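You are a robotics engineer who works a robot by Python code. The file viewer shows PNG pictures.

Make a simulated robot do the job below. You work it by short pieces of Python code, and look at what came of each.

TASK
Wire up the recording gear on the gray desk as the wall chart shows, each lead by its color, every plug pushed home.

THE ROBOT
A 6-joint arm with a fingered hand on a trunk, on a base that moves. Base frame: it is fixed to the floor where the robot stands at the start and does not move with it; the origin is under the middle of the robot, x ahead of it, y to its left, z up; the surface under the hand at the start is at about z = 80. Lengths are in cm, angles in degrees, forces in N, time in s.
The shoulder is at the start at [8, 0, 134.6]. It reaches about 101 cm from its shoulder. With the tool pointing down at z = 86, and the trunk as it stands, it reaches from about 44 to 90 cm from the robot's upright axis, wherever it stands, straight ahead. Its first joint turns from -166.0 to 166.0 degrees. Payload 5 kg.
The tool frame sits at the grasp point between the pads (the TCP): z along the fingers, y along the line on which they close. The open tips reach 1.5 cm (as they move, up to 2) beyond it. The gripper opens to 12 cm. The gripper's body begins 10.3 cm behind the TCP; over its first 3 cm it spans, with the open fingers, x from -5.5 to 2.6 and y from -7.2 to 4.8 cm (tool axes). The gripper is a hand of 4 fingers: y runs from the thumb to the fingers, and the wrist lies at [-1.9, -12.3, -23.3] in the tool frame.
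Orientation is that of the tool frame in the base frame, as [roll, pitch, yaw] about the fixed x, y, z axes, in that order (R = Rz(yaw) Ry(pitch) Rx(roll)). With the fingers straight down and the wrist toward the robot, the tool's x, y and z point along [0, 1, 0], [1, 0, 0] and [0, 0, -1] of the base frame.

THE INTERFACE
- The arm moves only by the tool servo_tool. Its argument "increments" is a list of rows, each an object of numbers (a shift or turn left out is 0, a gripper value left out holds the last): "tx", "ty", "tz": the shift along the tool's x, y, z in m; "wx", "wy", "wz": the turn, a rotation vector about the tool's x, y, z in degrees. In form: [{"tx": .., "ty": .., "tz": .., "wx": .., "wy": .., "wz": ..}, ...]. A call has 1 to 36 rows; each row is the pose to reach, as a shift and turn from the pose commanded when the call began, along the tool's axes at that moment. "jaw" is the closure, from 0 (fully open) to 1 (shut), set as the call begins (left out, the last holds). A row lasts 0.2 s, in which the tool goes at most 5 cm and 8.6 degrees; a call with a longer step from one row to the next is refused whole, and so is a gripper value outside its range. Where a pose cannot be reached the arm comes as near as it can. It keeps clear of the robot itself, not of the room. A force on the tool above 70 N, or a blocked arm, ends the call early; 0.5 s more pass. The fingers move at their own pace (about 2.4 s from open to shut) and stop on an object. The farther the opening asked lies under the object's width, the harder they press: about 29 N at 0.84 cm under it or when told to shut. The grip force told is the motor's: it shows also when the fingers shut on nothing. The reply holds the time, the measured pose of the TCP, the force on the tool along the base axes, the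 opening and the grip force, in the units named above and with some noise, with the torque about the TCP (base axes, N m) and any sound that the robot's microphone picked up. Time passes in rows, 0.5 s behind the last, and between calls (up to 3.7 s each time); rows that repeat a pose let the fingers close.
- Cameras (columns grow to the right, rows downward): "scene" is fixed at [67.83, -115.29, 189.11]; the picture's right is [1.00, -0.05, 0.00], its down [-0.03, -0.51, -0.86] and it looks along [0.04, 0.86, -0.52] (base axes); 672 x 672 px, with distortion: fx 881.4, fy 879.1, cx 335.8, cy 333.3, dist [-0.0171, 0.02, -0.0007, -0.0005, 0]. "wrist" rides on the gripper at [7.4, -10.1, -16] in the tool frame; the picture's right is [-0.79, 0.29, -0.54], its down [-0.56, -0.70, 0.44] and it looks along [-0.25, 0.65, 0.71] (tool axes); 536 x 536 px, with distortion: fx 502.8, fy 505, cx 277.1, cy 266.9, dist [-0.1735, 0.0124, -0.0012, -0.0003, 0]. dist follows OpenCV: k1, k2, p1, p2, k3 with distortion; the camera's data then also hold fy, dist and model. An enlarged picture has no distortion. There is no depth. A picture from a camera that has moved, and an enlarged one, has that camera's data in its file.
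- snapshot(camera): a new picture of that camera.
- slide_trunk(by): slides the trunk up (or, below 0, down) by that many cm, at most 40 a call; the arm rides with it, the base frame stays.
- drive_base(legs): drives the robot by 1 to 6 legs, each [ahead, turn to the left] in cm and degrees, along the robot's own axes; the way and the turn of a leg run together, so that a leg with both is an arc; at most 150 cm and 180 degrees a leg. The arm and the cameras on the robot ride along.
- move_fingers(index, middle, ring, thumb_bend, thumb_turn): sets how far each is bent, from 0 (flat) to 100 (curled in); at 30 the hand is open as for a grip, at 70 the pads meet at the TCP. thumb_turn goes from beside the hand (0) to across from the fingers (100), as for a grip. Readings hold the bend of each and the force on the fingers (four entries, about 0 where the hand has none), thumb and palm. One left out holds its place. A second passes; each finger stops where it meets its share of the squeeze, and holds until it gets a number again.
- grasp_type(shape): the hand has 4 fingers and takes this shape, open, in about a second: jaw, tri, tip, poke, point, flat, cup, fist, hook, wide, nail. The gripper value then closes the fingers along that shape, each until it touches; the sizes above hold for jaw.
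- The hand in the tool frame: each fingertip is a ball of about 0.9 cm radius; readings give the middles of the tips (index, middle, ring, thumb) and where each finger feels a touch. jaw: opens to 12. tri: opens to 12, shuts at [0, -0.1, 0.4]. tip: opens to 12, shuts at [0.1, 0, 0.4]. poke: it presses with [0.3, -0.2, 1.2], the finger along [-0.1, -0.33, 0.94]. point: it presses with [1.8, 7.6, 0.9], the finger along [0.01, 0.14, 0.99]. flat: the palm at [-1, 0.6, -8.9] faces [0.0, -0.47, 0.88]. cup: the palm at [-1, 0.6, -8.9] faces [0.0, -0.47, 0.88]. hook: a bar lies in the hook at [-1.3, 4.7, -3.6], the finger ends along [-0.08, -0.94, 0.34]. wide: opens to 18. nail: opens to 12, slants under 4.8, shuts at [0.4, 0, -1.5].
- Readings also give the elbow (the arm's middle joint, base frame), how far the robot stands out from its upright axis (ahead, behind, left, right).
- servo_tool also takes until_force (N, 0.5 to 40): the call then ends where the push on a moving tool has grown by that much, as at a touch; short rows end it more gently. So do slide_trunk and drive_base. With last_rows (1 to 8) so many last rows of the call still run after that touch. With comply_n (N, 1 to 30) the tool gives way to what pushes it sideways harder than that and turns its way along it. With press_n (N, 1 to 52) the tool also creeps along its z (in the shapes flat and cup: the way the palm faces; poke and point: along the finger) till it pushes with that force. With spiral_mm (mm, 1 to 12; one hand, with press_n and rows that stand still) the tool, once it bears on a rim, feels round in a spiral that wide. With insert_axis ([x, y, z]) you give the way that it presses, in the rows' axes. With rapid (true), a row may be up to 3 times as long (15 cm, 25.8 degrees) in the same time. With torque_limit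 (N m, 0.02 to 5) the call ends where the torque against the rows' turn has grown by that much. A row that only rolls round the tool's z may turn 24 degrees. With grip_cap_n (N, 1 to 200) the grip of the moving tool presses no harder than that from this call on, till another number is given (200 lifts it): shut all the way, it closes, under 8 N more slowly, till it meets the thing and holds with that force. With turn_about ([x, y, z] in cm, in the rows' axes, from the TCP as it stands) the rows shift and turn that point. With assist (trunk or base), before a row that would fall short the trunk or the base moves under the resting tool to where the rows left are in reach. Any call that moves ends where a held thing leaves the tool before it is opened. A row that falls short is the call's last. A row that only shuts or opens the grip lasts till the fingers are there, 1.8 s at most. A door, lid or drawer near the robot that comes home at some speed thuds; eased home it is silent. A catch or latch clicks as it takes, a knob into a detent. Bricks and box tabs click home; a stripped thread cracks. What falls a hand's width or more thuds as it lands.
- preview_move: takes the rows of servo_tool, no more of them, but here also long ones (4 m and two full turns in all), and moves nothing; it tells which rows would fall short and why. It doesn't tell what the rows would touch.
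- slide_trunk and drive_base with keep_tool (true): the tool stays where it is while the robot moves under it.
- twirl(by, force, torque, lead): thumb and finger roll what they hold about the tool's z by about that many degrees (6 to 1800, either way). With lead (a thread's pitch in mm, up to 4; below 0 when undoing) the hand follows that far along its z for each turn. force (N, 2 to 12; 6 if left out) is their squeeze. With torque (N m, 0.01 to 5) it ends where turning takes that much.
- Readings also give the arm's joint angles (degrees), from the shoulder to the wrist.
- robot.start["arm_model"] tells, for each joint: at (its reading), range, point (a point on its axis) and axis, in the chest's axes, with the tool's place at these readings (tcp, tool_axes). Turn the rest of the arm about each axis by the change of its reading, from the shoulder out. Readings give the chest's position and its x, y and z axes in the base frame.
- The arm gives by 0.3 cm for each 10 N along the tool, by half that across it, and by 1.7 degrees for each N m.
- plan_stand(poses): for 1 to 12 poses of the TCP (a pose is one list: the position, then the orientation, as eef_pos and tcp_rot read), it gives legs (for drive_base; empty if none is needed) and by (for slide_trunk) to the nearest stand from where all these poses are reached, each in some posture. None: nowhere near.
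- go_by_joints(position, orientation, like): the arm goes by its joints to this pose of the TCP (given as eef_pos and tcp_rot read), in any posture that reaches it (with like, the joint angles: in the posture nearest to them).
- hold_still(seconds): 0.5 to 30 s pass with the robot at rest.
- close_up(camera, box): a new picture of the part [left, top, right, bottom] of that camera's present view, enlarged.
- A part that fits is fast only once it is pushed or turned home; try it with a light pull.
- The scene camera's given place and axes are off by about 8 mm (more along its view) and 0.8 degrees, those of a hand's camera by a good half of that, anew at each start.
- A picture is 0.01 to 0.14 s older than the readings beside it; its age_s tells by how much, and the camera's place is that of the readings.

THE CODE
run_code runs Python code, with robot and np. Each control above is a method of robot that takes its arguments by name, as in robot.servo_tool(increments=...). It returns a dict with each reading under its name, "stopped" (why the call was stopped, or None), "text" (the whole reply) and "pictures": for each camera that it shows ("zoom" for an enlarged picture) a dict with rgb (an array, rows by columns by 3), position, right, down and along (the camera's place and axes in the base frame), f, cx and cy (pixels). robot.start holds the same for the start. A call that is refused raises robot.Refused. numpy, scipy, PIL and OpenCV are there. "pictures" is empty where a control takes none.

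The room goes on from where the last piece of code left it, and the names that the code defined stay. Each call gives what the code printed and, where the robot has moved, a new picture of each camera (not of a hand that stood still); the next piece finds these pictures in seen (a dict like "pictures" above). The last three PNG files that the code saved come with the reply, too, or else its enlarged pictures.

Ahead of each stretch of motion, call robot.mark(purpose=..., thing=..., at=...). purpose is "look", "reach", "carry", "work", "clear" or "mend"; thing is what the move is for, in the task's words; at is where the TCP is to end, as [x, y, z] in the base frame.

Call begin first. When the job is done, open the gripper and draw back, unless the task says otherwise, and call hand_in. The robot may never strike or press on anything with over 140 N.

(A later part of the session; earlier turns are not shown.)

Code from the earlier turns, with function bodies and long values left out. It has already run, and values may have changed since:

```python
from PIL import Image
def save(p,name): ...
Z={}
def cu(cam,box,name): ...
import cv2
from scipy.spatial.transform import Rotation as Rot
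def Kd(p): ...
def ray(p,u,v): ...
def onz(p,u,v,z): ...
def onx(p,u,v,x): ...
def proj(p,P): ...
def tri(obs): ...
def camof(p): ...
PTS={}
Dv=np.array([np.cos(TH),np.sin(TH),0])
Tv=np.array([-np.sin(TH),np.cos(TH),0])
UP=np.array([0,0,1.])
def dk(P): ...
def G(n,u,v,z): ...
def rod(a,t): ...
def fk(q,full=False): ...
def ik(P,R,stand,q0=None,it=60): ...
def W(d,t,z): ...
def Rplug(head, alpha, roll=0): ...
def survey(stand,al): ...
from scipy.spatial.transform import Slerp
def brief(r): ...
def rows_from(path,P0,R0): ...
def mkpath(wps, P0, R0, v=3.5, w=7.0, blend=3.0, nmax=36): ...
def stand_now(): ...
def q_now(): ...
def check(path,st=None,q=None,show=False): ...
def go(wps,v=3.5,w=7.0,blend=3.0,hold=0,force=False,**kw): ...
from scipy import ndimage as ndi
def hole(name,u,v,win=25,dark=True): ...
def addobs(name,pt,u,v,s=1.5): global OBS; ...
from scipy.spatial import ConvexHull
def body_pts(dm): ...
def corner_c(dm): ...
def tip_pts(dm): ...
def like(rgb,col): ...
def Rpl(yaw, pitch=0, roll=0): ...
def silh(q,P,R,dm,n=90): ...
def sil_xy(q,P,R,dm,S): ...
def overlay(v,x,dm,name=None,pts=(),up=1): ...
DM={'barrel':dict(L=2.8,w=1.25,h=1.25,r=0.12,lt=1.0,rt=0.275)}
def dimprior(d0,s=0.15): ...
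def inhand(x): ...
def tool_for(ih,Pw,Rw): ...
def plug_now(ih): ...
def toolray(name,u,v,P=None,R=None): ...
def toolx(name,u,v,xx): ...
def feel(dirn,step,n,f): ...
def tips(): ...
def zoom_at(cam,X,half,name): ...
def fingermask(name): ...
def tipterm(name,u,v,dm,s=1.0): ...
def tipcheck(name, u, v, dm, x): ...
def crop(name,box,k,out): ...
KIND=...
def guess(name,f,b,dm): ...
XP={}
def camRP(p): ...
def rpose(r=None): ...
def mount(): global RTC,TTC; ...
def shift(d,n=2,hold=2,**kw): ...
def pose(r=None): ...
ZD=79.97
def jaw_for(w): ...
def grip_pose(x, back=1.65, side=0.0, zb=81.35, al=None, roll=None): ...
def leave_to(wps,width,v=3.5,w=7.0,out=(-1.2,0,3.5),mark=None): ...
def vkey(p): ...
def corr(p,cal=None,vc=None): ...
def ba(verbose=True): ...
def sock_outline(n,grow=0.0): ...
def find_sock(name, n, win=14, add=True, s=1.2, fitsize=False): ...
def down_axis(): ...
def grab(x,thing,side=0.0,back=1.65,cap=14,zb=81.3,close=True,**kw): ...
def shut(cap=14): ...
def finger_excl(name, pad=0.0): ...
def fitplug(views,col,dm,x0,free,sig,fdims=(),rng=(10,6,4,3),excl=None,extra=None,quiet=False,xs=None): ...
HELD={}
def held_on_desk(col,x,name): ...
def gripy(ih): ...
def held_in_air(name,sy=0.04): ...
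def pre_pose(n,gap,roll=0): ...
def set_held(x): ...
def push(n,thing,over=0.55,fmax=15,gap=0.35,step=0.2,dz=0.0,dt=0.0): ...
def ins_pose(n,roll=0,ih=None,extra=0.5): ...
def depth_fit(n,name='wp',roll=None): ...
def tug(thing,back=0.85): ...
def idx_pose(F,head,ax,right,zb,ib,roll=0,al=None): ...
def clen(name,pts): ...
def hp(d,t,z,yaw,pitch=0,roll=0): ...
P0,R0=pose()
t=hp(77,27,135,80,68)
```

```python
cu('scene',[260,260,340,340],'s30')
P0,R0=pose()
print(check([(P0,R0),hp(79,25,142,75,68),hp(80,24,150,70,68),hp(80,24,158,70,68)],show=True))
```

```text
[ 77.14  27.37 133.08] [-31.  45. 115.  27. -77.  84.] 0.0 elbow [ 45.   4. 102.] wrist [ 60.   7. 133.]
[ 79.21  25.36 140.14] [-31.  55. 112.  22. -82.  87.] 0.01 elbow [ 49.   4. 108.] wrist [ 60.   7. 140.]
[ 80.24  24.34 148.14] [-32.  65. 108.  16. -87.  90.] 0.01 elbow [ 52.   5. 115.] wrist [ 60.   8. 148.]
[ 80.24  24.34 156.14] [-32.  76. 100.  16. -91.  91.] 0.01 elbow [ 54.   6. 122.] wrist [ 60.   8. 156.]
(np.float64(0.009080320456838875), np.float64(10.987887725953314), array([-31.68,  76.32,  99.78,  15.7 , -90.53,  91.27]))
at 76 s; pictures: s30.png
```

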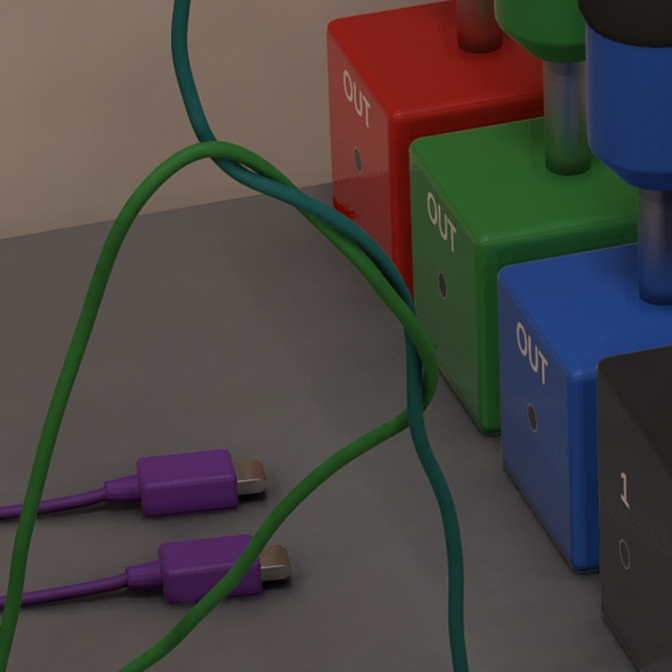

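```python
for n,u,v in(('MR',358,160),('MG',442,285),('MB',531.5,418)):
    h=hole('s30',u,v,20);print(n,h);addobs('s30',n,u,v,1.5)
t=hp(80,24,150,70,68)
robot.mark(purpose='carry',thing='teal lead, drawn up out of the other leads',at=[float(a) for a in t[0]])
r=go([t],v=4.5,w=6,hold=4)
cu('scene',[190,190,410,410],'s31')
```

```text
MR (357.525, 160.2125, 80)
MG (442.1931818181818, 285.0568181818182, 88)
MB (531.8952380952381, 417.3619047619048, 105)
t 77.7 stop: None | DTz [ 80.31  24.33 148.21] rot [-111.4, -85.7, 15.6] | F(DTz) [ 0.06 -0.85 -0.2 ] w 1.52 gf 15.2 q [-31.7, 65.2, 0.0, 107.6, 15.6, -86.9, 90.3]
   > mean force: [-0.22, 0.17, -0.51]
   > touch: [[0.16, 1.0, -1.17], -, -, [0.19, -1.19, -1.36]]
   > joints allow a turn about the tool's z of: [60.0, -230.0]
at 78 s; pictures: scene, wrist, s31.png
```

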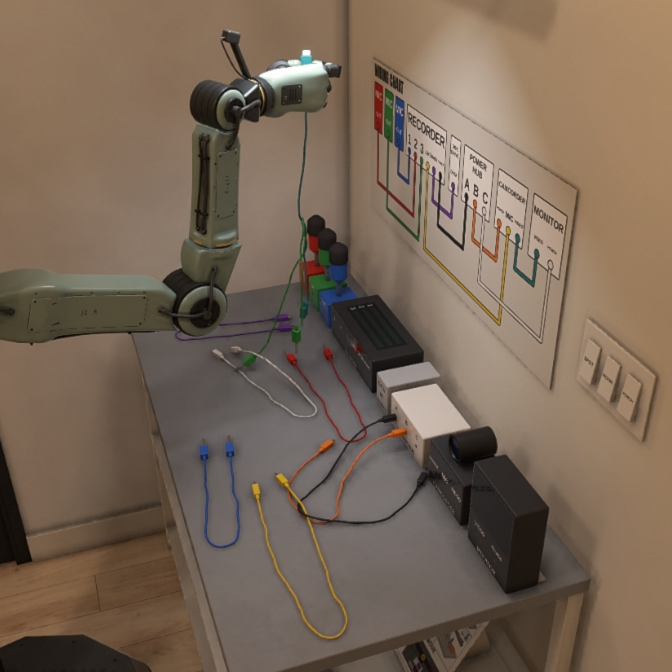

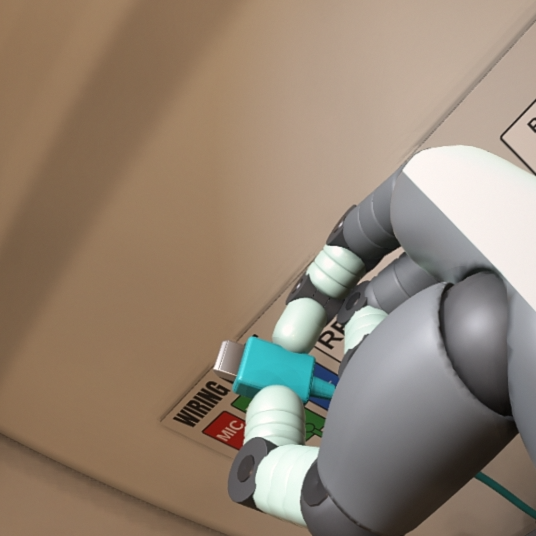

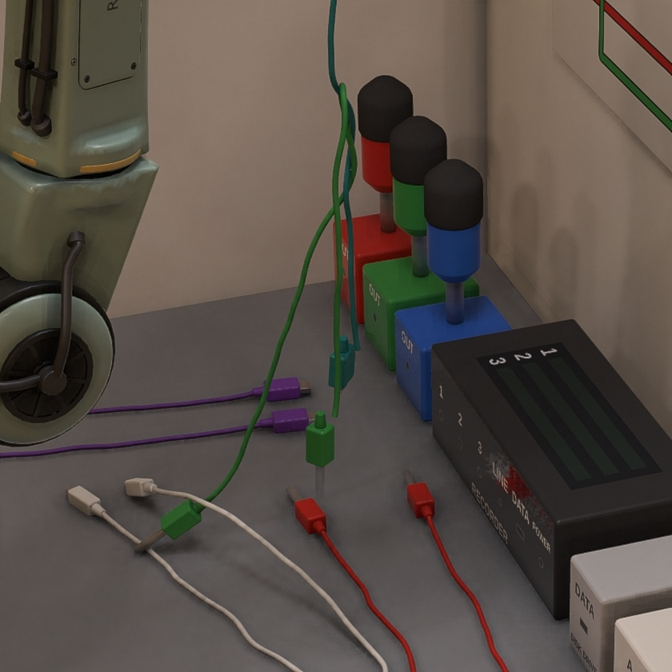

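```python
P0,R0=pose()
robot.mark(purpose='mend',thing='shake the green lead off the teal lead',at=[float(a) for a in P0+[0,0,4]])
zs=[11,11,0,11,0,11,0,11,11,4,4,4]
path=[(P0+[0,0,z_],R0) for z_ in zs];print(check(path)[:2])
r=brief(robot.servo_tool(increments=rows_from(path,P0,R0),rapid=True))
cu('scene',[190,170,410,390],'s32')
```

```text
(np.float64(0.005541876169384225), np.float64(15.130650244437888))
t 85.5 stop: None | DTz [ 80.23  24.15 152.19] rot [-112.4, -85.6, 16.9] | F(DTz) [-0.23  0.28 -1.  ] w 1.45 gf 15.1 q [-31.3, 70.7, 0.0, 104.3, 16.2, -89.0, 90.8]
   > mean force: [-0.25, -0.09, -1.39]
   > touch: [[0.22, 1.07, -1.16], -, -, [0.23, -1.1, -1.38]]
   > joints allow a turn about the tool's z of: [50.0, -230.0]
at 86 s; pictures: scene, wrist, s32.png
```

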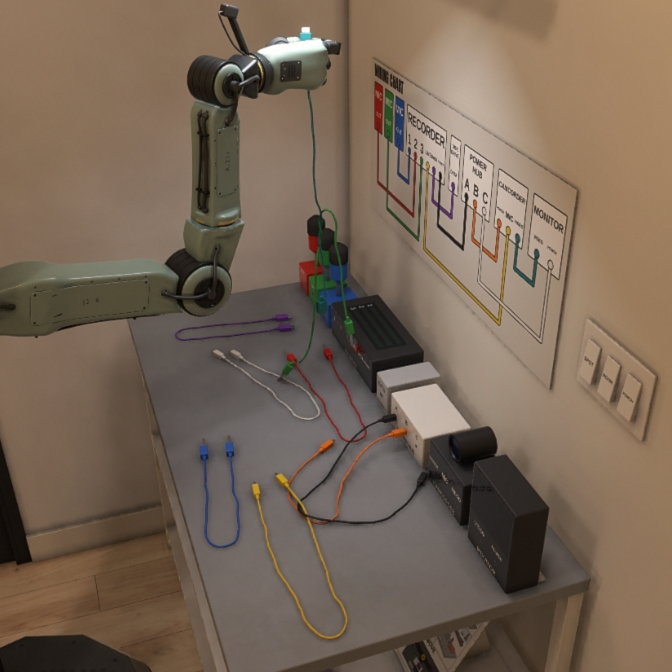

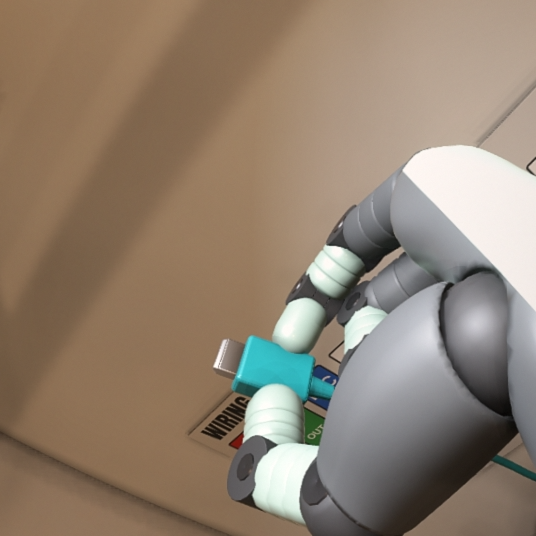

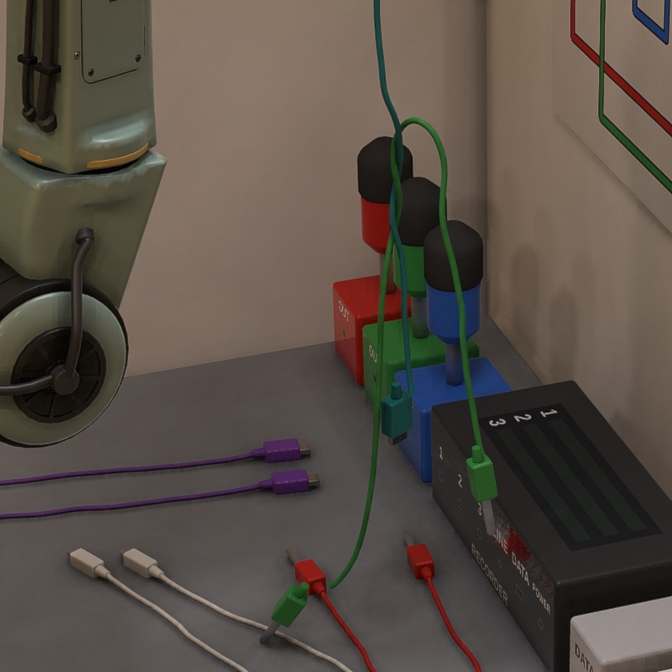

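```python
cu('scene',[170,290,390,510],'s33')
Z['Sx']=robot.snapshot(camera='scene')['pictures']['scene']
save(Z['Sx'],'Sx.png')
def topview(name='top',d0=42,d1=94,t0=-48,t1=72,k=9,z=80.4):
    # the desk seen from above, pieced together from enlarged pictures of the fixed camera
    tt,dd=np.meshgrid(np.arange(t1,t0,-1/k),np.arange(d1,d0,-1/k));X=dd[...,None]*Dv+tt[...,None]*Tv+z*UP;out=np.zeros(dd.shape+(3,),np.uint8)
    for box in([110,270,400,560],[180,420,432,672],[330,380,600,650],[130,280,370,450]):
        p=robot.close_up(camera='scene',box=box)['pictures']['zoom'];q=corr(p);c=(X-q['position'])@np.array([q['right'],q['down'],q['along']]).T
        u=(q['f']*c[...,0]/c[...,2]+q['cx']).astype(np.float32);v=(q['f']*c[...,1]/c[...,2]+q['cy']).astype(np.float32);m=(u>0)&(u<671)&(v>0)&(v<671)
        out[m]=cv2.remap(p['rgb'],u,v,cv2.INTER_LINEAR)[m]
    out=np.clip(out*1.25,0,255).astype(np.uint8)
    for t in range(int(np.ceil(t0/10))*10,t1,10):
        cv2.putText(out,str(t),(int((t1-t)*k)-10,out.shape[0]-4),0,0.4,(255,255,0),1)
        for d in range(50,d1,10):cv2.circle(out,(int((t1-t)*k),int((d1-d)*k)),1,(255,255,0),-1)
    for d in range(50,d1,10):cv2.putText(out,str(d),(2,int((d1-d)*k)+4),0,0.4,(255,255,0),1)
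    Image.fromarray(out).save(name+'.png')
topview()
```

```text
at 91 s; pictures: s33.png, Sx.png, top.png
```

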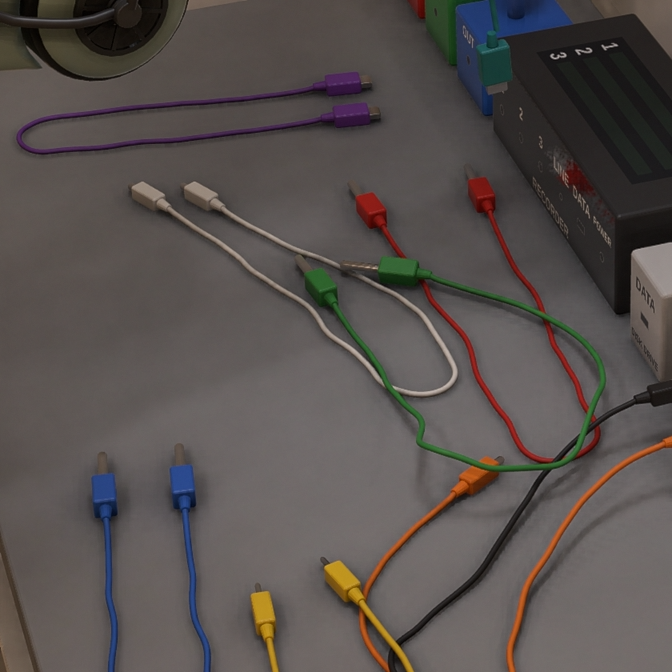

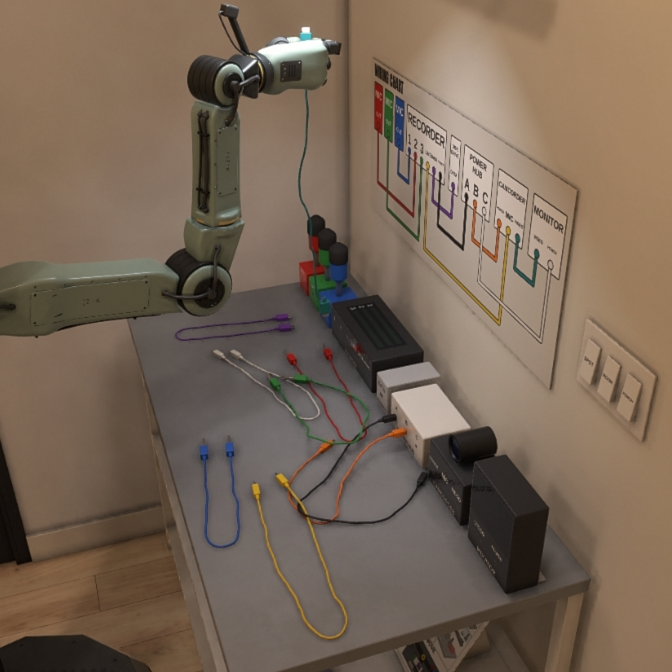

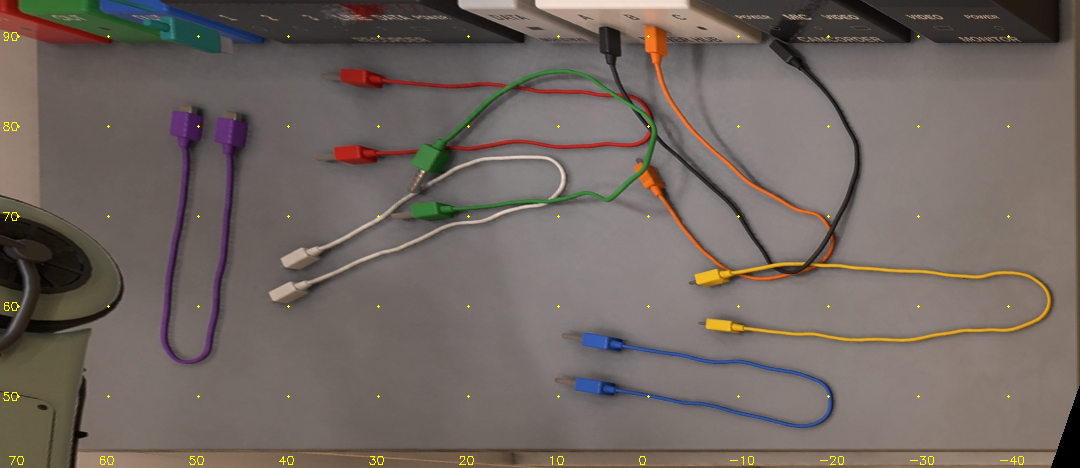

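```python
P0,R0=pose()
lay=[hp(77,-37.5,137,15,68),hp(65,-38,124,12,66),hp(60,-33,115,15,55),hp(65,-27.5,105,10,38),hp(76,-26.6,92,3,12),hp(83,-26.6,85,0,0),pre_pose('CV',1.3)]
t=hp(77,-37.5,145,15,68)
print(check([(P0,R0),hp(78,-5,150,40,68),t]+lay,show=True))
robot.mark(purpose='carry',thing='teal lead plug to camcorder VIDEO',at=[float(a) for a in t[0]])
# smooth start and stop so that the hanging end hardly swings
n=22;s=(np.arange(1,n+1)/n);s=s-np.sin(2*np.pi*s)/(2*np.pi);sl=Slerp([0,1],Rot.from_matrix([R0,t[1]]))
n=28;s=(np.arange(1,n+1)/n);s=s-np.sin(2*np.pi*s)/(2*np.pi)
path=[(P0+(t[0]-P0)*a,sl([a]).as_matrix()[0]) for a in np.clip(s,0,1)]
print(check(path)[:2])
r=brief(robot.servo_tool(increments=rows_from(path,P0,R0)))
zoom_at('scene',W(77,-37.5,88),60,'s34')
```

```text
[ 80.2   24.18 152.23] [-31.  71. 104.  16. -89.  91.] 0.0 elbow [ 53.   6. 118.] wrist [ 60.   7. 152.]
[ 78.38  -4.82 148.14] [ -10.   64.  123.    8. -101.   93.] 0.0 elbow [ 53.  -9. 114.] wrist [ 52.  -9. 148.]
[ 77.42 -37.5  143.14] [ 18.  58. 114.  11. -86.  91.] 0.0 elbow [ 45. -25. 110.] wrist [ 52. -30. 143.]
[ 77.42 -37.5  135.14] [ 18.  47. 117.  11. -79.  89.] 0.01 elbow [ 41. -23. 103.] wrist [ 52. -30. 135.]
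[ 65.35 -38.03 122.13] [ 28.  24. 135.  18. -76.  85.] 0.01 elbow [ 29. -18.  92.] wrist [ 40. -30. 123.]
[ 60.   -33.11 113.1 ] [ 30.  11. 144.  21. -81.  75.] 0.0 elbow [ 23. -13.  89.] wrist [ 35. -26. 118.]
[ 64.45 -27.7  103.19] [  9.   7. 139.  -8. -84.  77.] 0.01 elbow [23. -8. 88.] wrist [ 43. -18. 114.]
[ 74.69 -26.77  90.63] [ -5.  21. 107. -31. -91.  80.] 0.0 elbow [33. -8. 92.] wrist [ 61. -14. 109.]
[ 81.43 -26.71  83.93] [ -8.  33.  78. -36. -89.  86.] 0.01 elbow [40. -8. 96.] wrist [ 73. -13. 105.]
[ 85.44 -26.69  82.38] [ -9.  39.  65. -37. -83.  91.] 0.01 elbow [43. -9. 99.] wrist [ 77. -13. 103.]
(np.float64(0.008066118400257618), np.float64(32.192109754865655), array([ -8.65,  39.01,  64.97, -36.82, -83.19,  91.15]))
(np.float64(0.0195503774130132), np.float64(3.969063733859257))
t 100.3 stop: None | DTz [ 77.57 -37.48 143.18] rot [-119.4, -85.0, -31.2] | F(DTz) [-0.77  0.55 -0.6 ] w 1.44 gf 15.4 q [18.1, 58.4, 0.0, 113.3, 10.5, -86.3, 90.4]
   > touch: [[0.23, 1.03, -1.2], -, -, [0.18, -1.12, -1.27]]
   > joints allow a turn about the tool's z of: [50.0, -240.0]
at 100 s; pictures: scene, wrist, s34.png
```

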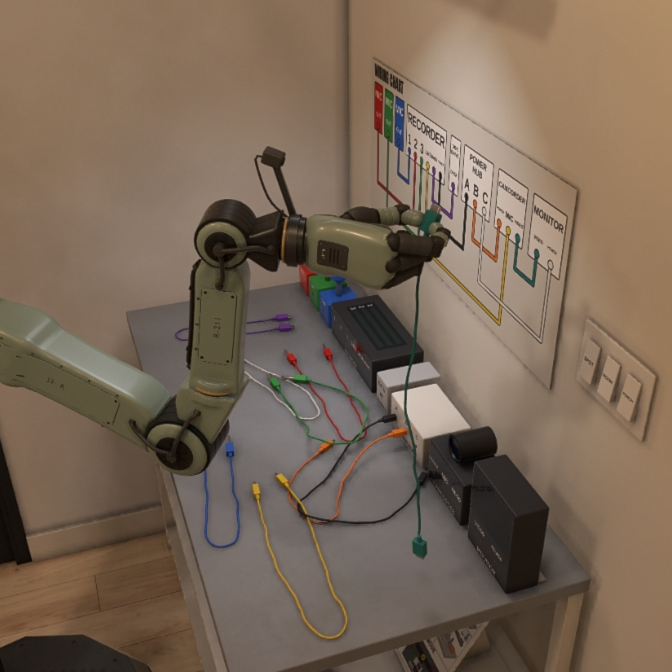

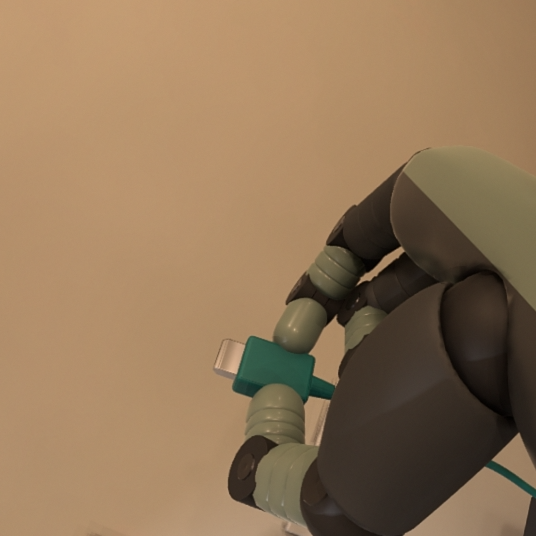

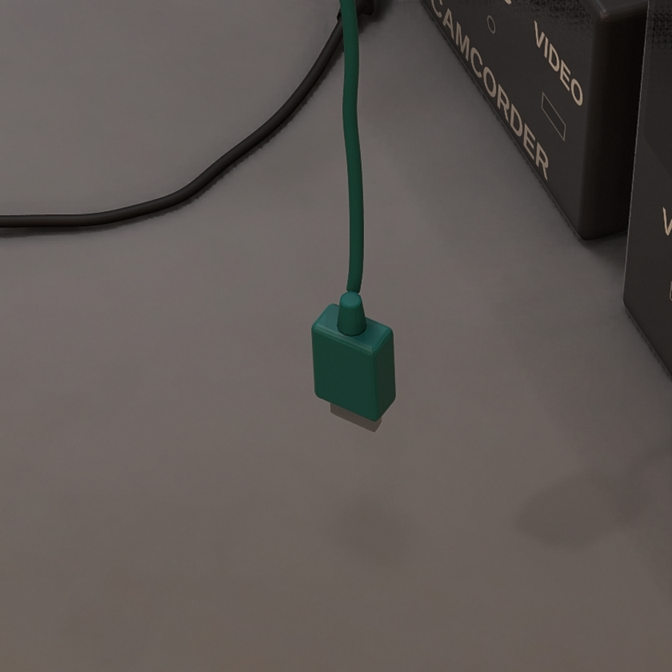

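```python
lay=[hp(76.5,-37.5,139,0,68),hp(66,-39,126,0,66),hp(61.5,-34,116,8,56),hp(65,-28,106,8,40),hp(76,-26.6,92,3,12),hp(83,-26.6,84.6,0,0),pre_pose('CV',1.3)]
robot.mark(purpose='carry',thing='teal lead plug to camcorder VIDEO',at=[float(a) for a in lay[-1][0]])
r=go(lay,v=2.9,w=7,blend=3,hold=0);tips()
xg=held_in_air('w41');zoom_at('scene',PTS['CV']-1.2*Dv,28,'s35');overlay('s35',xg,HELD['dm'],pts=[PTS['CV']])
```

```text
t 106.8 stop: None | DTz [ 85.82 -26.42  82.39] rot [179.2, -20.1, 12.2] | F(DTz) [ 0.38 -0.12  0.1 ] w 1.44 gf 15.3 q [-8.9, 39.5, 0.0, 64.2, -36.9, -82.9, 91.4]
   > touch: [[0.2, 1.03, -1.22], -, -, [0.2, -1.11, -1.3]]
   > joints allow a turn about the tool's z of: [40.0, -170.0]
tips [[85.53, -28.09, 83.86], [85.6, -24.66, 84.02]] [0.45, 1.61, -1.41] [0.31, -1.81, -1.69] [12.7, 0.1, 0.0, 0.0, 12.7, 0.0]
touch [[85.41, -27.5, 83.58], None, None, [85.57, -25.37, 83.63]]
fit [ 87.28 -26.48  83.46  -0.83  -2.66   2.25] {} n [47] med 0.64 sd [0.01, 0.03, 0.05, 0.57, 1.04, 2.57]
expected [ 87.3  -26.4   83.43   0.14   0.02  -0.09]
at 107 s; pictures: scene, wrist, w41_o.png, s35.png, s35_o.png
```

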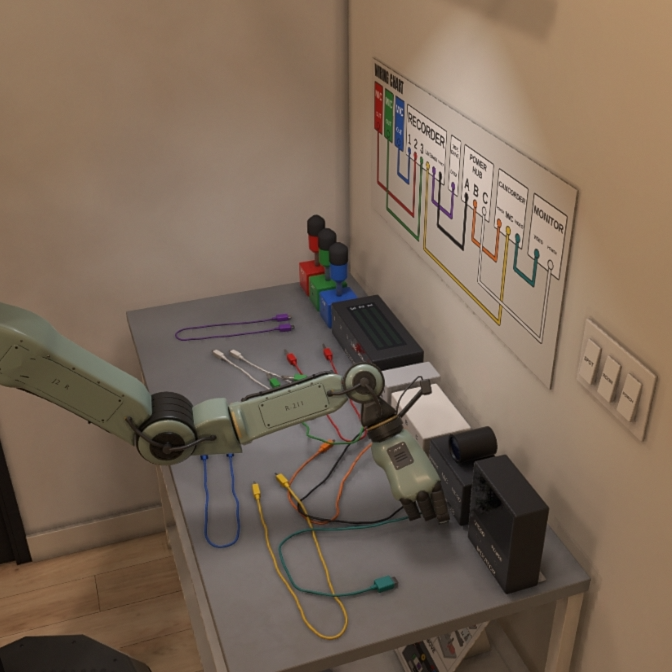

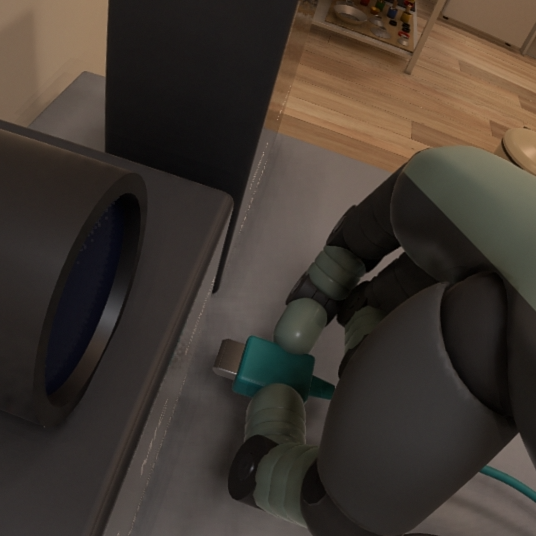

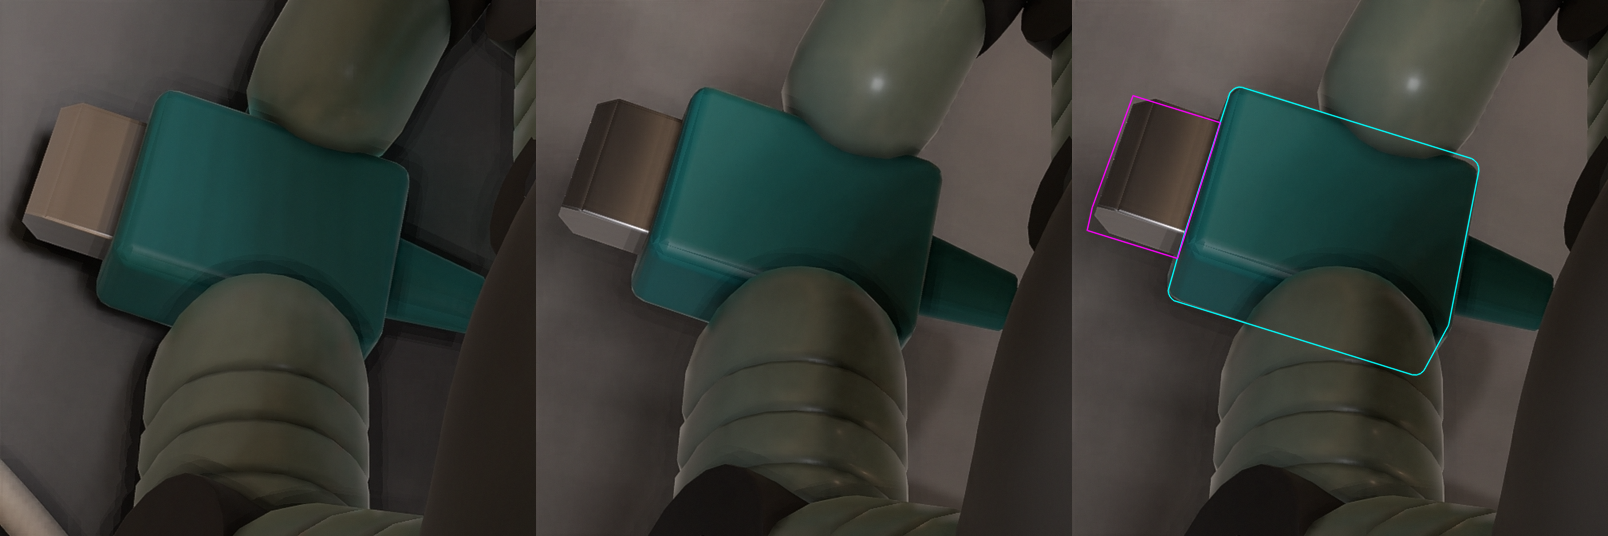

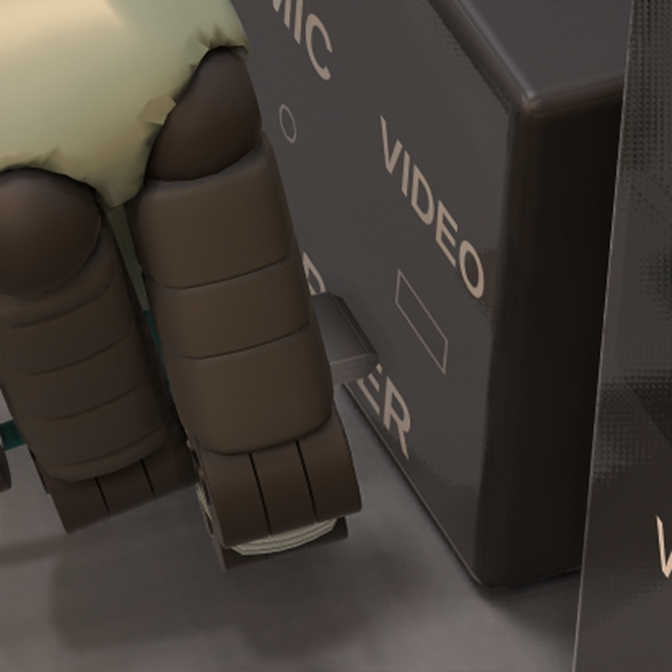

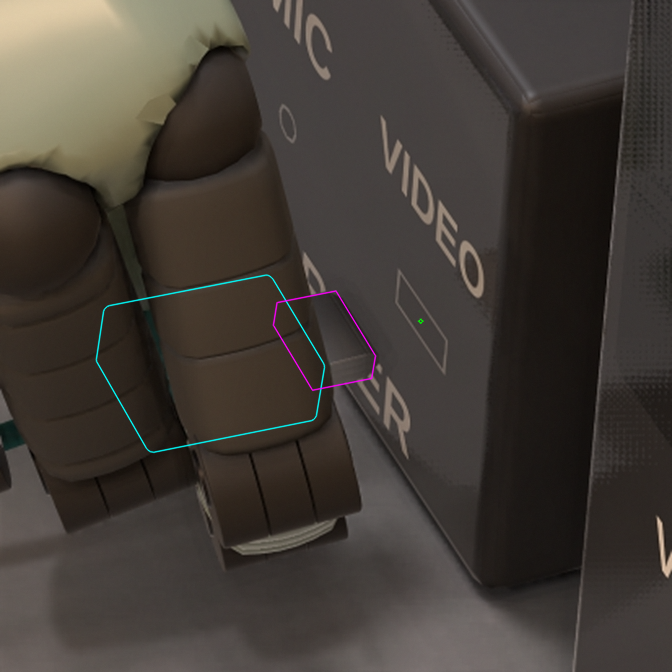

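```python
set_held([87.28,-26.5,83.45,-0.8,-1.5,-2.5]);print(dk(PTS['CV']))
r=push('CV','push teal plug into camcorder VIDEO',over=1.0,fmax=15)
```

```text
[ 89.27 -26.59  83.45]
t 110.5 stop: None | DTz [ 88.28 -26.61  82.41] rot [-178.0, -21.8, 11.7] | F(DTz) [-12.11   0.73  -0.1 ] w 1.51 gf 15.0 q [-8.1, 43.2, 0.0, 57.4, -34.4, -78.9, 93.4]
   > touch: [[0.14, 0.98, -1.04], -, -, [0.09, -1.08, -1.45]]
   > joints allow a turn about the tool's z of: [30.0, -150.0]
tips [[88.07, -28.35, 83.87], [87.8, -24.96, 84.25]] [0.45, 1.61, -1.41] [0.06, -1.76, -1.86] [14.6, 0.0, 0.1, 0.0, 15.6, 0.0]
touch [[87.97, -27.7, 83.43], None, None, [87.93, -25.64, 83.86]]
plug if rigid [ 89.82 -26.73  83.59  -0.28   0.4   -0.09] socket [ 89.27 -26.59  83.45]
at 110 s; pictures: scene, wrist, wp.png
```

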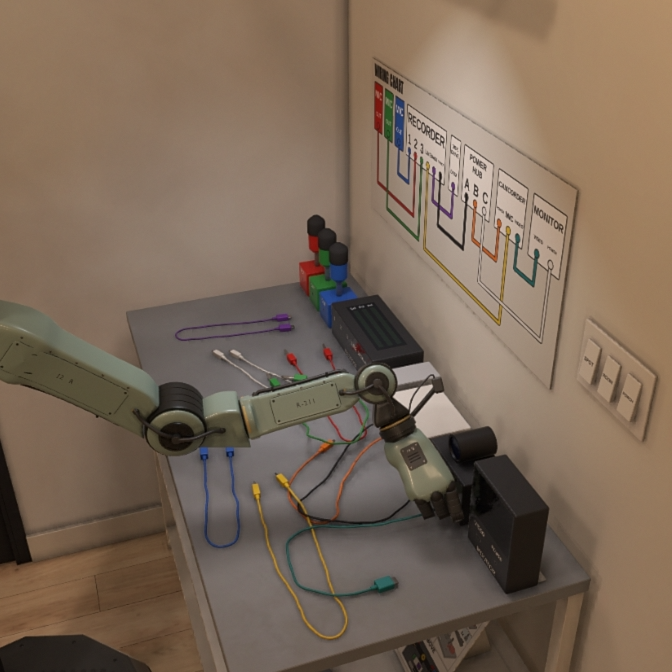

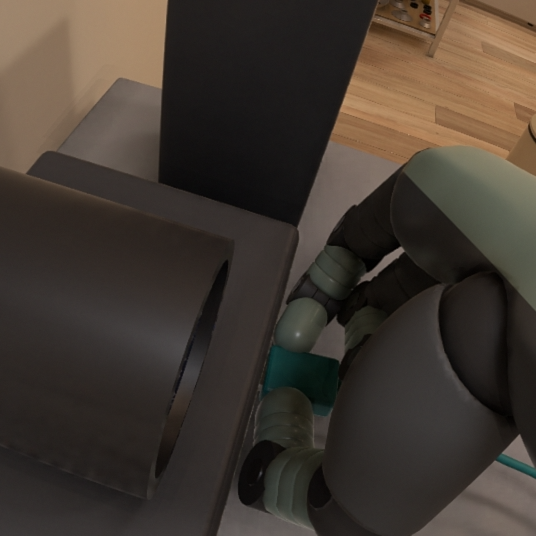

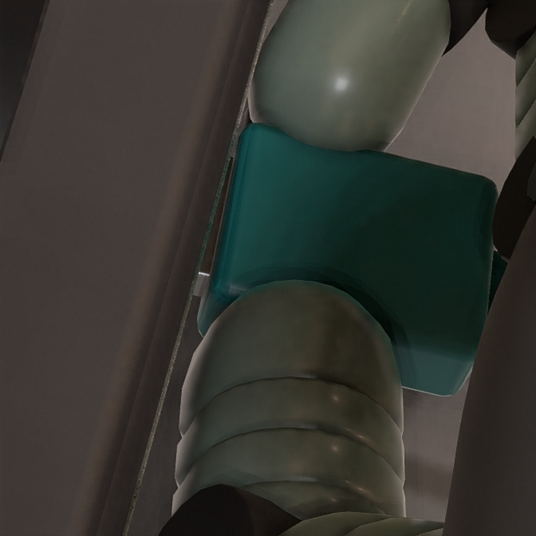

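```python
cu('wrist',[230,312,370,452],'wp2')
ex=finger_excl('wp2');x0=np.array([88.9,-26.59,83.45,0,0,0.])
xg,_=fitplug(['wp2'],'teal',HELD['dm'],x0,[0,1,2,3,4,5],[1,.15,.1,3,3,2],rng=(16,10,6,3),excl=ex);overlay('wp2',xg,HELD['dm'],pts=[PTS['CV']])
```

```text
fit [ 88.81 -26.7   83.39   3.38  -4.17   0.48] {} n [50] med 0.44 sd [0.01, 0.04, 0.05, 0.52, 1.15, 1.87]
at 110 s; pictures: wp2.png, wp2_o.png
```

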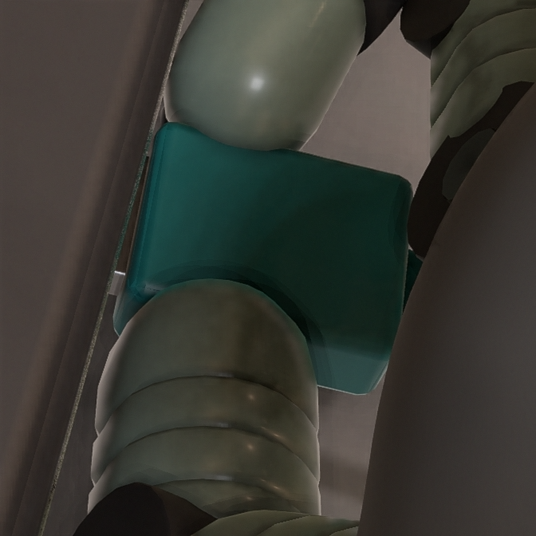

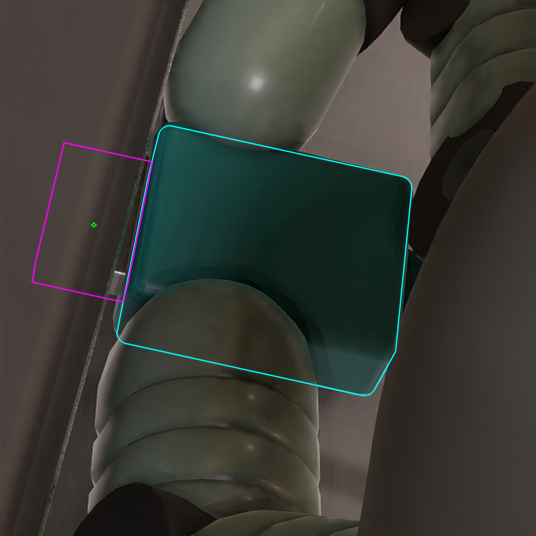

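```python
r=brief(robot.servo_tool(increments=[dict(tx=0)]*2,jaw=1.0,grip_cap_n=28));tips()
r=shift(0.9*Dv+0.1*Tv,6,1,until_force=13);tips()
cu('wrist',[230,312,370,452],'wp2')
```

```text
t 111.2 stop: None | DTz [ 88.27 -26.62  82.41] rot [-178.2, -21.7, 11.7] | F(DTz) [-11.37   0.4    0.2 ] w 1.41 gf 28.3 q [-8.1, 43.2, 0.0, 57.5, -34.4, -78.9, 93.4]
   > mean force: [-11.12, -3.29, 0.43]
   > touch: [[0.02, 0.93, -0.94], -, -, [0.03, -1.08, -1.37]]
   > joints allow a turn about the tool's z of: [30.0, -150.0]
tips [[88.06, -28.36, 83.88], [87.85, -24.95, 84.12]] [0.45, 1.61, -1.41] [0.07, -1.78, -1.72] [23.9, 0.0, 0.0, 0.0, 24.8, 0.0]
touch [[87.89, -27.65, 83.3], None, None, [87.89, -25.64, 83.76]]
t 112.8 stop: None | DTz [ 88.69 -26.58  82.43] rot [-178.1, -21.7, 11.3] | F(DTz) [-24.93   1.15   2.6 ] w 1.46 gf 28.0 q [-8.2, 44.5, 0.0, 54.8, -34.7, -78.3, 94.6]
   > touch: [[0.39, 0.96, -0.82], -, -, [-0.09, -1.13, -1.19]]
   > joints allow a turn about the tool's z of: [20.0, -150.0]
   > heard: snap
tips [[88.38, -28.29, 83.87], [88.19, -24.79, 84.15]] [0.45, 1.61, -1.41] [0.06, -1.87, -1.75] [41.1, 0.0, 0.0, 0.0, 25.4, 0.0]
touch [[88.6, -27.64, 83.32], None, None, [88.2, -25.52, 83.55]]
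at 113 s; pictures: scene, wrist, wp2.png
```

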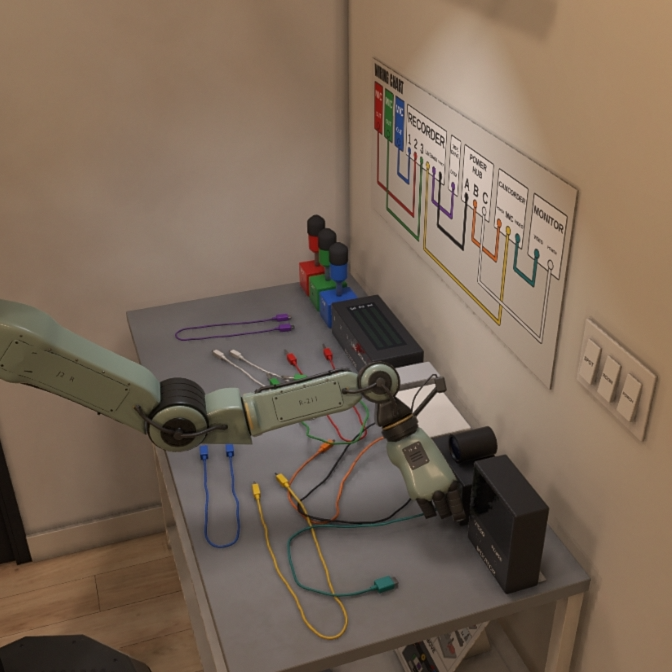

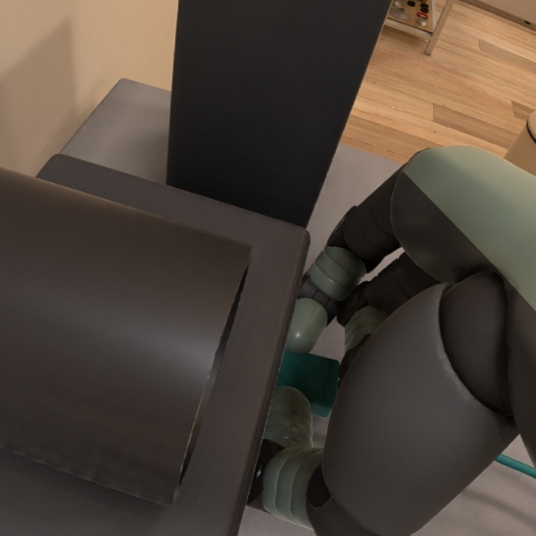

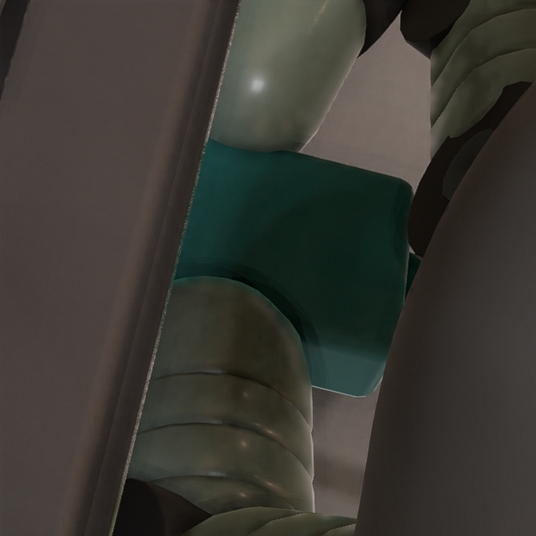

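```python
def find_plug(col,key,d,t,yaw,half=30,name=None,search=True):
    dm=DM[KIND[col]];name=name or 's_'+key;zoom_at('scene',W(d,t,80.6)-Rpl(yaw)@[1.3,0,0],half,name)
    q=corr(Z[name]);L=ndi.gaussian_filter(like(Z[name]['rgb'],col),1.0);best=(-9,None)
    for dd in np.arange(-2,2.01,.25):
        for dt in np.arange(-2,2.01,.25):
            for dy in range(-24,25,8):
                x0=np.array([d+dd,t+dt,ZD+dm['h']/2,yaw+dy,0,0]);C,_=corner_c(dict(dm,r=0.02));uv=proj(q,W(*x0[:3])+C@Rpl(x0[3]).T);H=uv[ConvexHull(uv).vertices]
                pp=np.vstack([H*(1-a)+np.roll(H,1,0)*a for a in(0.2,0.5,0.8)]);c=uv.mean(0);m=lambda p:ndi.map_coordinates(L,p[:,::-1].T,order=1,mode='nearest').mean()
                sc=m(c+(pp-c)*0.82)-m(c+(pp-c)*1.18)
                if sc>best[0]:best=(sc,x0)
    x,_=fitplug([name],col,dm,best[1],[0,1,3],[.5,.5,6],rng=(10,6,4,3));overlay(name,x,dm);XP[key]=x;return x
r=tug('the teal plug',1.15);tips()
p=dk(G('S0',396,582,80.6));print(p)
x=find_plug('teal','t2',p[0],p[1],-3)
```

```text
t 113.9 stop: None | DTz [ 88.57 -26.58  82.44] rot [-177.9, -21.9, 11.7] | F(DTz) [ 0.42 -3.47 -0.6 ] w 1.37 gf 28.2 q [-8.1, 43.4, 0.0, 57.3, -34.4, -78.9, 93.6]
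   > mean force: [0.55, -2.72, -0.94]
   > touch: [[0.19, 0.91, -0.96], -, -, [-0.04, -1.14, -1.33]]
   > joints allow a turn about the tool's z of: [30.0, -160.0]
tips [[88.4, -28.32, 83.8], [88.28, -24.85, 84.05]] [0.45, 1.61, -1.41] [0.15, -1.84, -1.68] [25.6, 0.1, 0.0, 0.1, 22.5, 0.0]
touch [[88.38, -27.6, 83.31], None, None, [88.18, -25.54, 83.63]]
[ 73.64 -37.56  80.6 ]
fit [ 73.01 -37.24  80.55   4.35   0.     0.  ] {} n [78] med 0.33 sd [0.01, 0.01, 0.42]
at 114 s; pictures: scene, wrist, s_t2.png, s_t2_o.png
```

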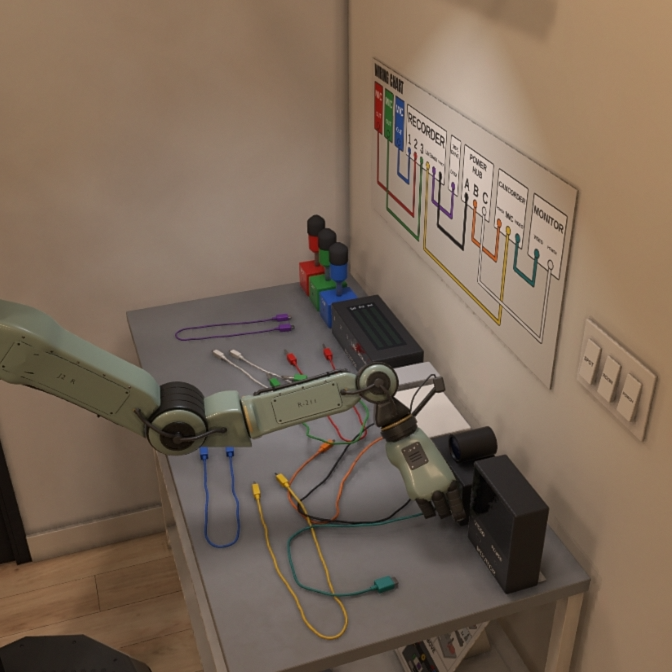

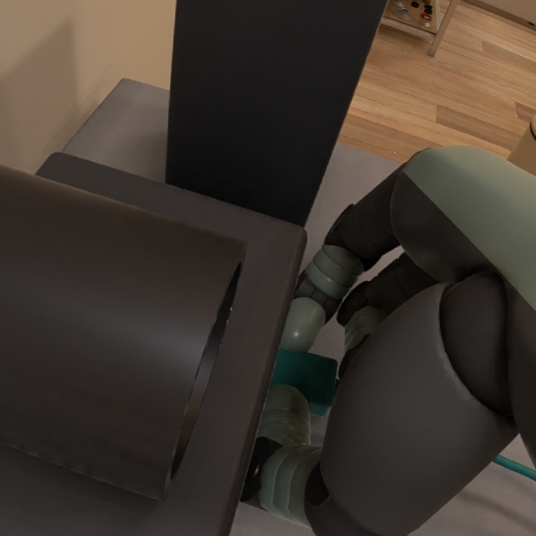

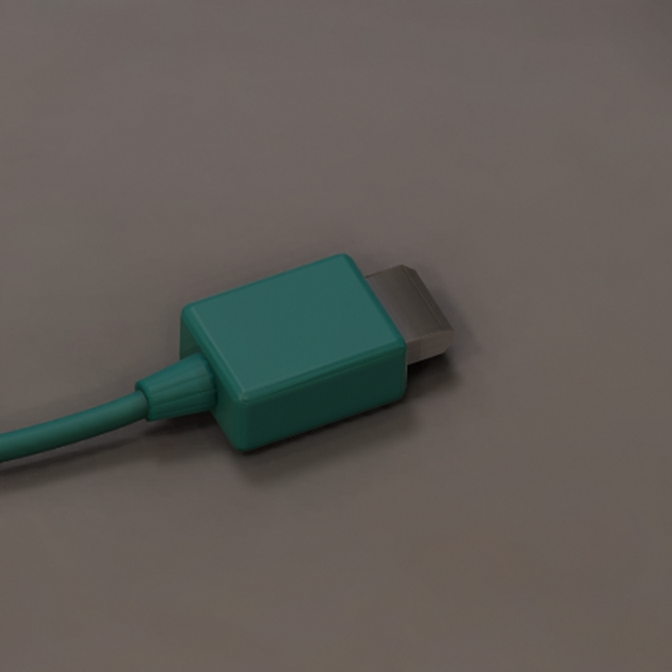

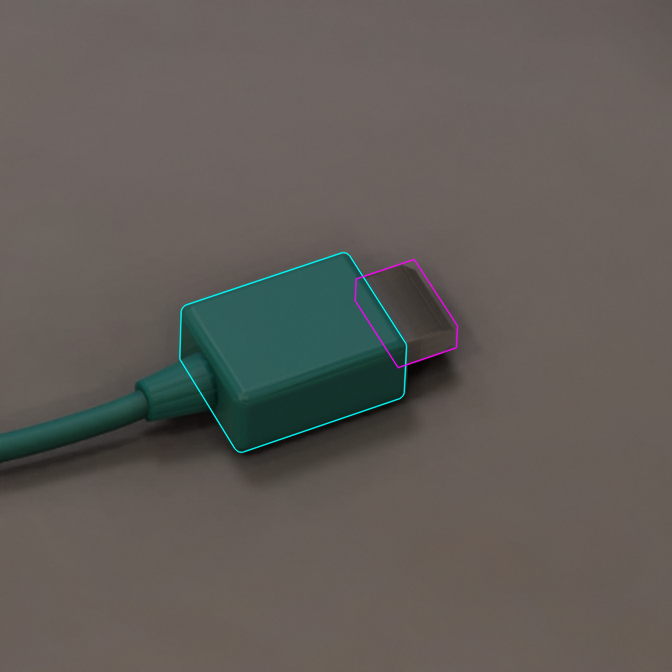

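```python
def hover_fit(col,key,name):
    x=XP[key];dm=DM[KIND[col]];zoom_at('wrist',W(*x[:3])-Rpl(x[3])@[1.0,0,0],80,name)
    y,_=fitplug([name],col,dm,x,[0,1,3],[.3,.3,2],rng=(20,12,6,3),excl=finger_excl(name));overlay(name,y,dm)
    assert np.linalg.norm(y[:2]-x[:2])<0.6 and abs(y[3]-x[3])<6,'plug moved'
    XP[key]=y;return y
r=shift(-0.2*Dv-0.1*Tv,1,2)
Ph,Rh=grip_pose(XP['t2'],back=1.8,zb=82.9,roll=-1.5)
r=leave_to([(Ph+[0,0,3.5],Rh),(Ph,Rh)],2.95,out=(-2,0,4),mark='teal lead plug');tips()
x=hover_fit('teal','t2','w42')
grab(x,'teal lead plug',back=1.8,cap=25,zb=81.2,roll=-1.5)
xg=held_on_desk('teal',x,'w43')
```

```text
t 114.7 stop: None | DTz [ 88.37 -26.6   82.56] rot [-178.0, -21.8, 11.8] | F(DTz) [ 3.2  -1.17 -1.  ] w 1.34 gf 28.4 q [-8.1, 43.2, 0.0, 57.8, -34.3, -79.0, 93.3]
   > mean force: [4.91, -0.48, -0.02]
   > touch: [[0.2, 1.04, -0.94], -, -, [-0.05, -1.04, -1.31]]
   > joints allow a turn about the tool's z of: [30.0, -160.0]
t 116.6 stop: None | DTz [ 88.45 -26.61  82.52] rot [-177.9, -21.7, 11.7] | F(DTz) [ 0.25  0.13 -0.8 ] w 3.05 gf 0.1 q [-8.1, 43.2, 0.0, 57.7, -34.2, -79.2, 93.3]
   > mean force: [0.19, 0.03, -0.63]
   > joints allow a turn about the tool's z of: [30.0, -160.0]
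t 119.3 stop: None | DTz [ 71.31 -37.56  81.16] rot [178.4, -19.8, 21.7] | F(DTz) [-0.14 -0.48 -0.6 ] w 3.03 gf 0.2 q [7.9, 20.6, 0.0, 94.1, -24.7, -79.6, 64.1]
   > joints allow a turn about the tool's z of: [120.0, -220.0]
tips [[71.28, -39.99, 82.65], [70.71, -35.11, 82.76]] [0.32, 2.4, -1.4] [0.21, -2.5, -1.69] [0.0, 0.1, 0.1, 0.0, 0.0, 0.1]
fit [ 73.04 -37.33  80.55   3.76   0.     0.  ] {} n [65] med 0.36 sd [0.01, 0.01, 0.37]
t 120.5 stop: None | DTz [ 71.72 -37.53  79.75] rot [178.1, -20.1, 21.4] | F(DTz) [-0.02 -0.41  0.2 ] w 3.03 gf 0.1 q [7.6, 20.2, 0.0, 92.0, -25.4, -77.2, 66.1]
   > joints allow a turn about the tool's z of: [120.0, -220.0]
t 121.1 stop: None | DTz [ 71.65 -37.49  79.63] rot [178.2, -20.3, 21.4] | F(DTz) [0.66 0.11 0.7 ] w 3.03 gf 0.1 q [7.6, 20.2, 0.0, 91.8, -25.4, -76.9, 66.2]
   > mean force: [-0.05, 0.1, 0.1]
   > touch: [-, -, -, [-0.36, -2.92, -0.64]]
   > joints allow a turn about the tool's z of: [120.0, -220.0]
tips [[71.62, -39.93, 81.09], [71.08, -35.06, 81.19]] [0.32, 2.4, -1.4] [0.21, -2.5, -1.69] [0.0, 0.0, 0.0, 0.1, 0.6, 0.1]
touch [None, None, None, [70.89, -34.68, 79.99]]
t 123.6 stop: None | DTz [ 71.58 -37.55  79.53] rot [178.2, -20.3, 21.4] | F(DTz) [-0.09 -0.29  2.9 ] w 1.44 gf 25.1 q [7.6, 20.1, 0.0, 91.6, -25.4, -76.7, 66.3]
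   > mean force: [0.09, 0.27, 3.62]
   > touch: [[0.11, 0.89, -0.99], -, -, [0.01, -1.25, -1.04]]
   > joints allow a turn about the tool's z of: [120.0, -220.0]
tips [[71.8, -38.91, 80.98], [71.29, -35.44, 81.04]] [0.52, 1.48, -1.42] [0.32, -2.02, -1.66] [23.0, 0.1, 0.1, 0.1, 24.6, 0.0]
touch [[71.52, -38.35, 80.42], None, None, [71.27, -36.23, 80.38]]
fit [ 73.24 -37.12  80.54   3.66  -0.08  -0.32] {'L': 2.744, 'w': 2.029, 'h': 1.149} n [53] med 0.15 sd [0.01, 0.01, 0.02, 0.38, 0.56, 1.81, 0.01, 0.01, 0.02]
in hand [ 1.85 -0.23 -0.51] touch [[0.11, 0.89, -0.99], None, None, [0.01, -1.25, -1.04]]
at 124 s; pictures: scene, wrist, w42_o.png, w43.png, w43_o.png
```

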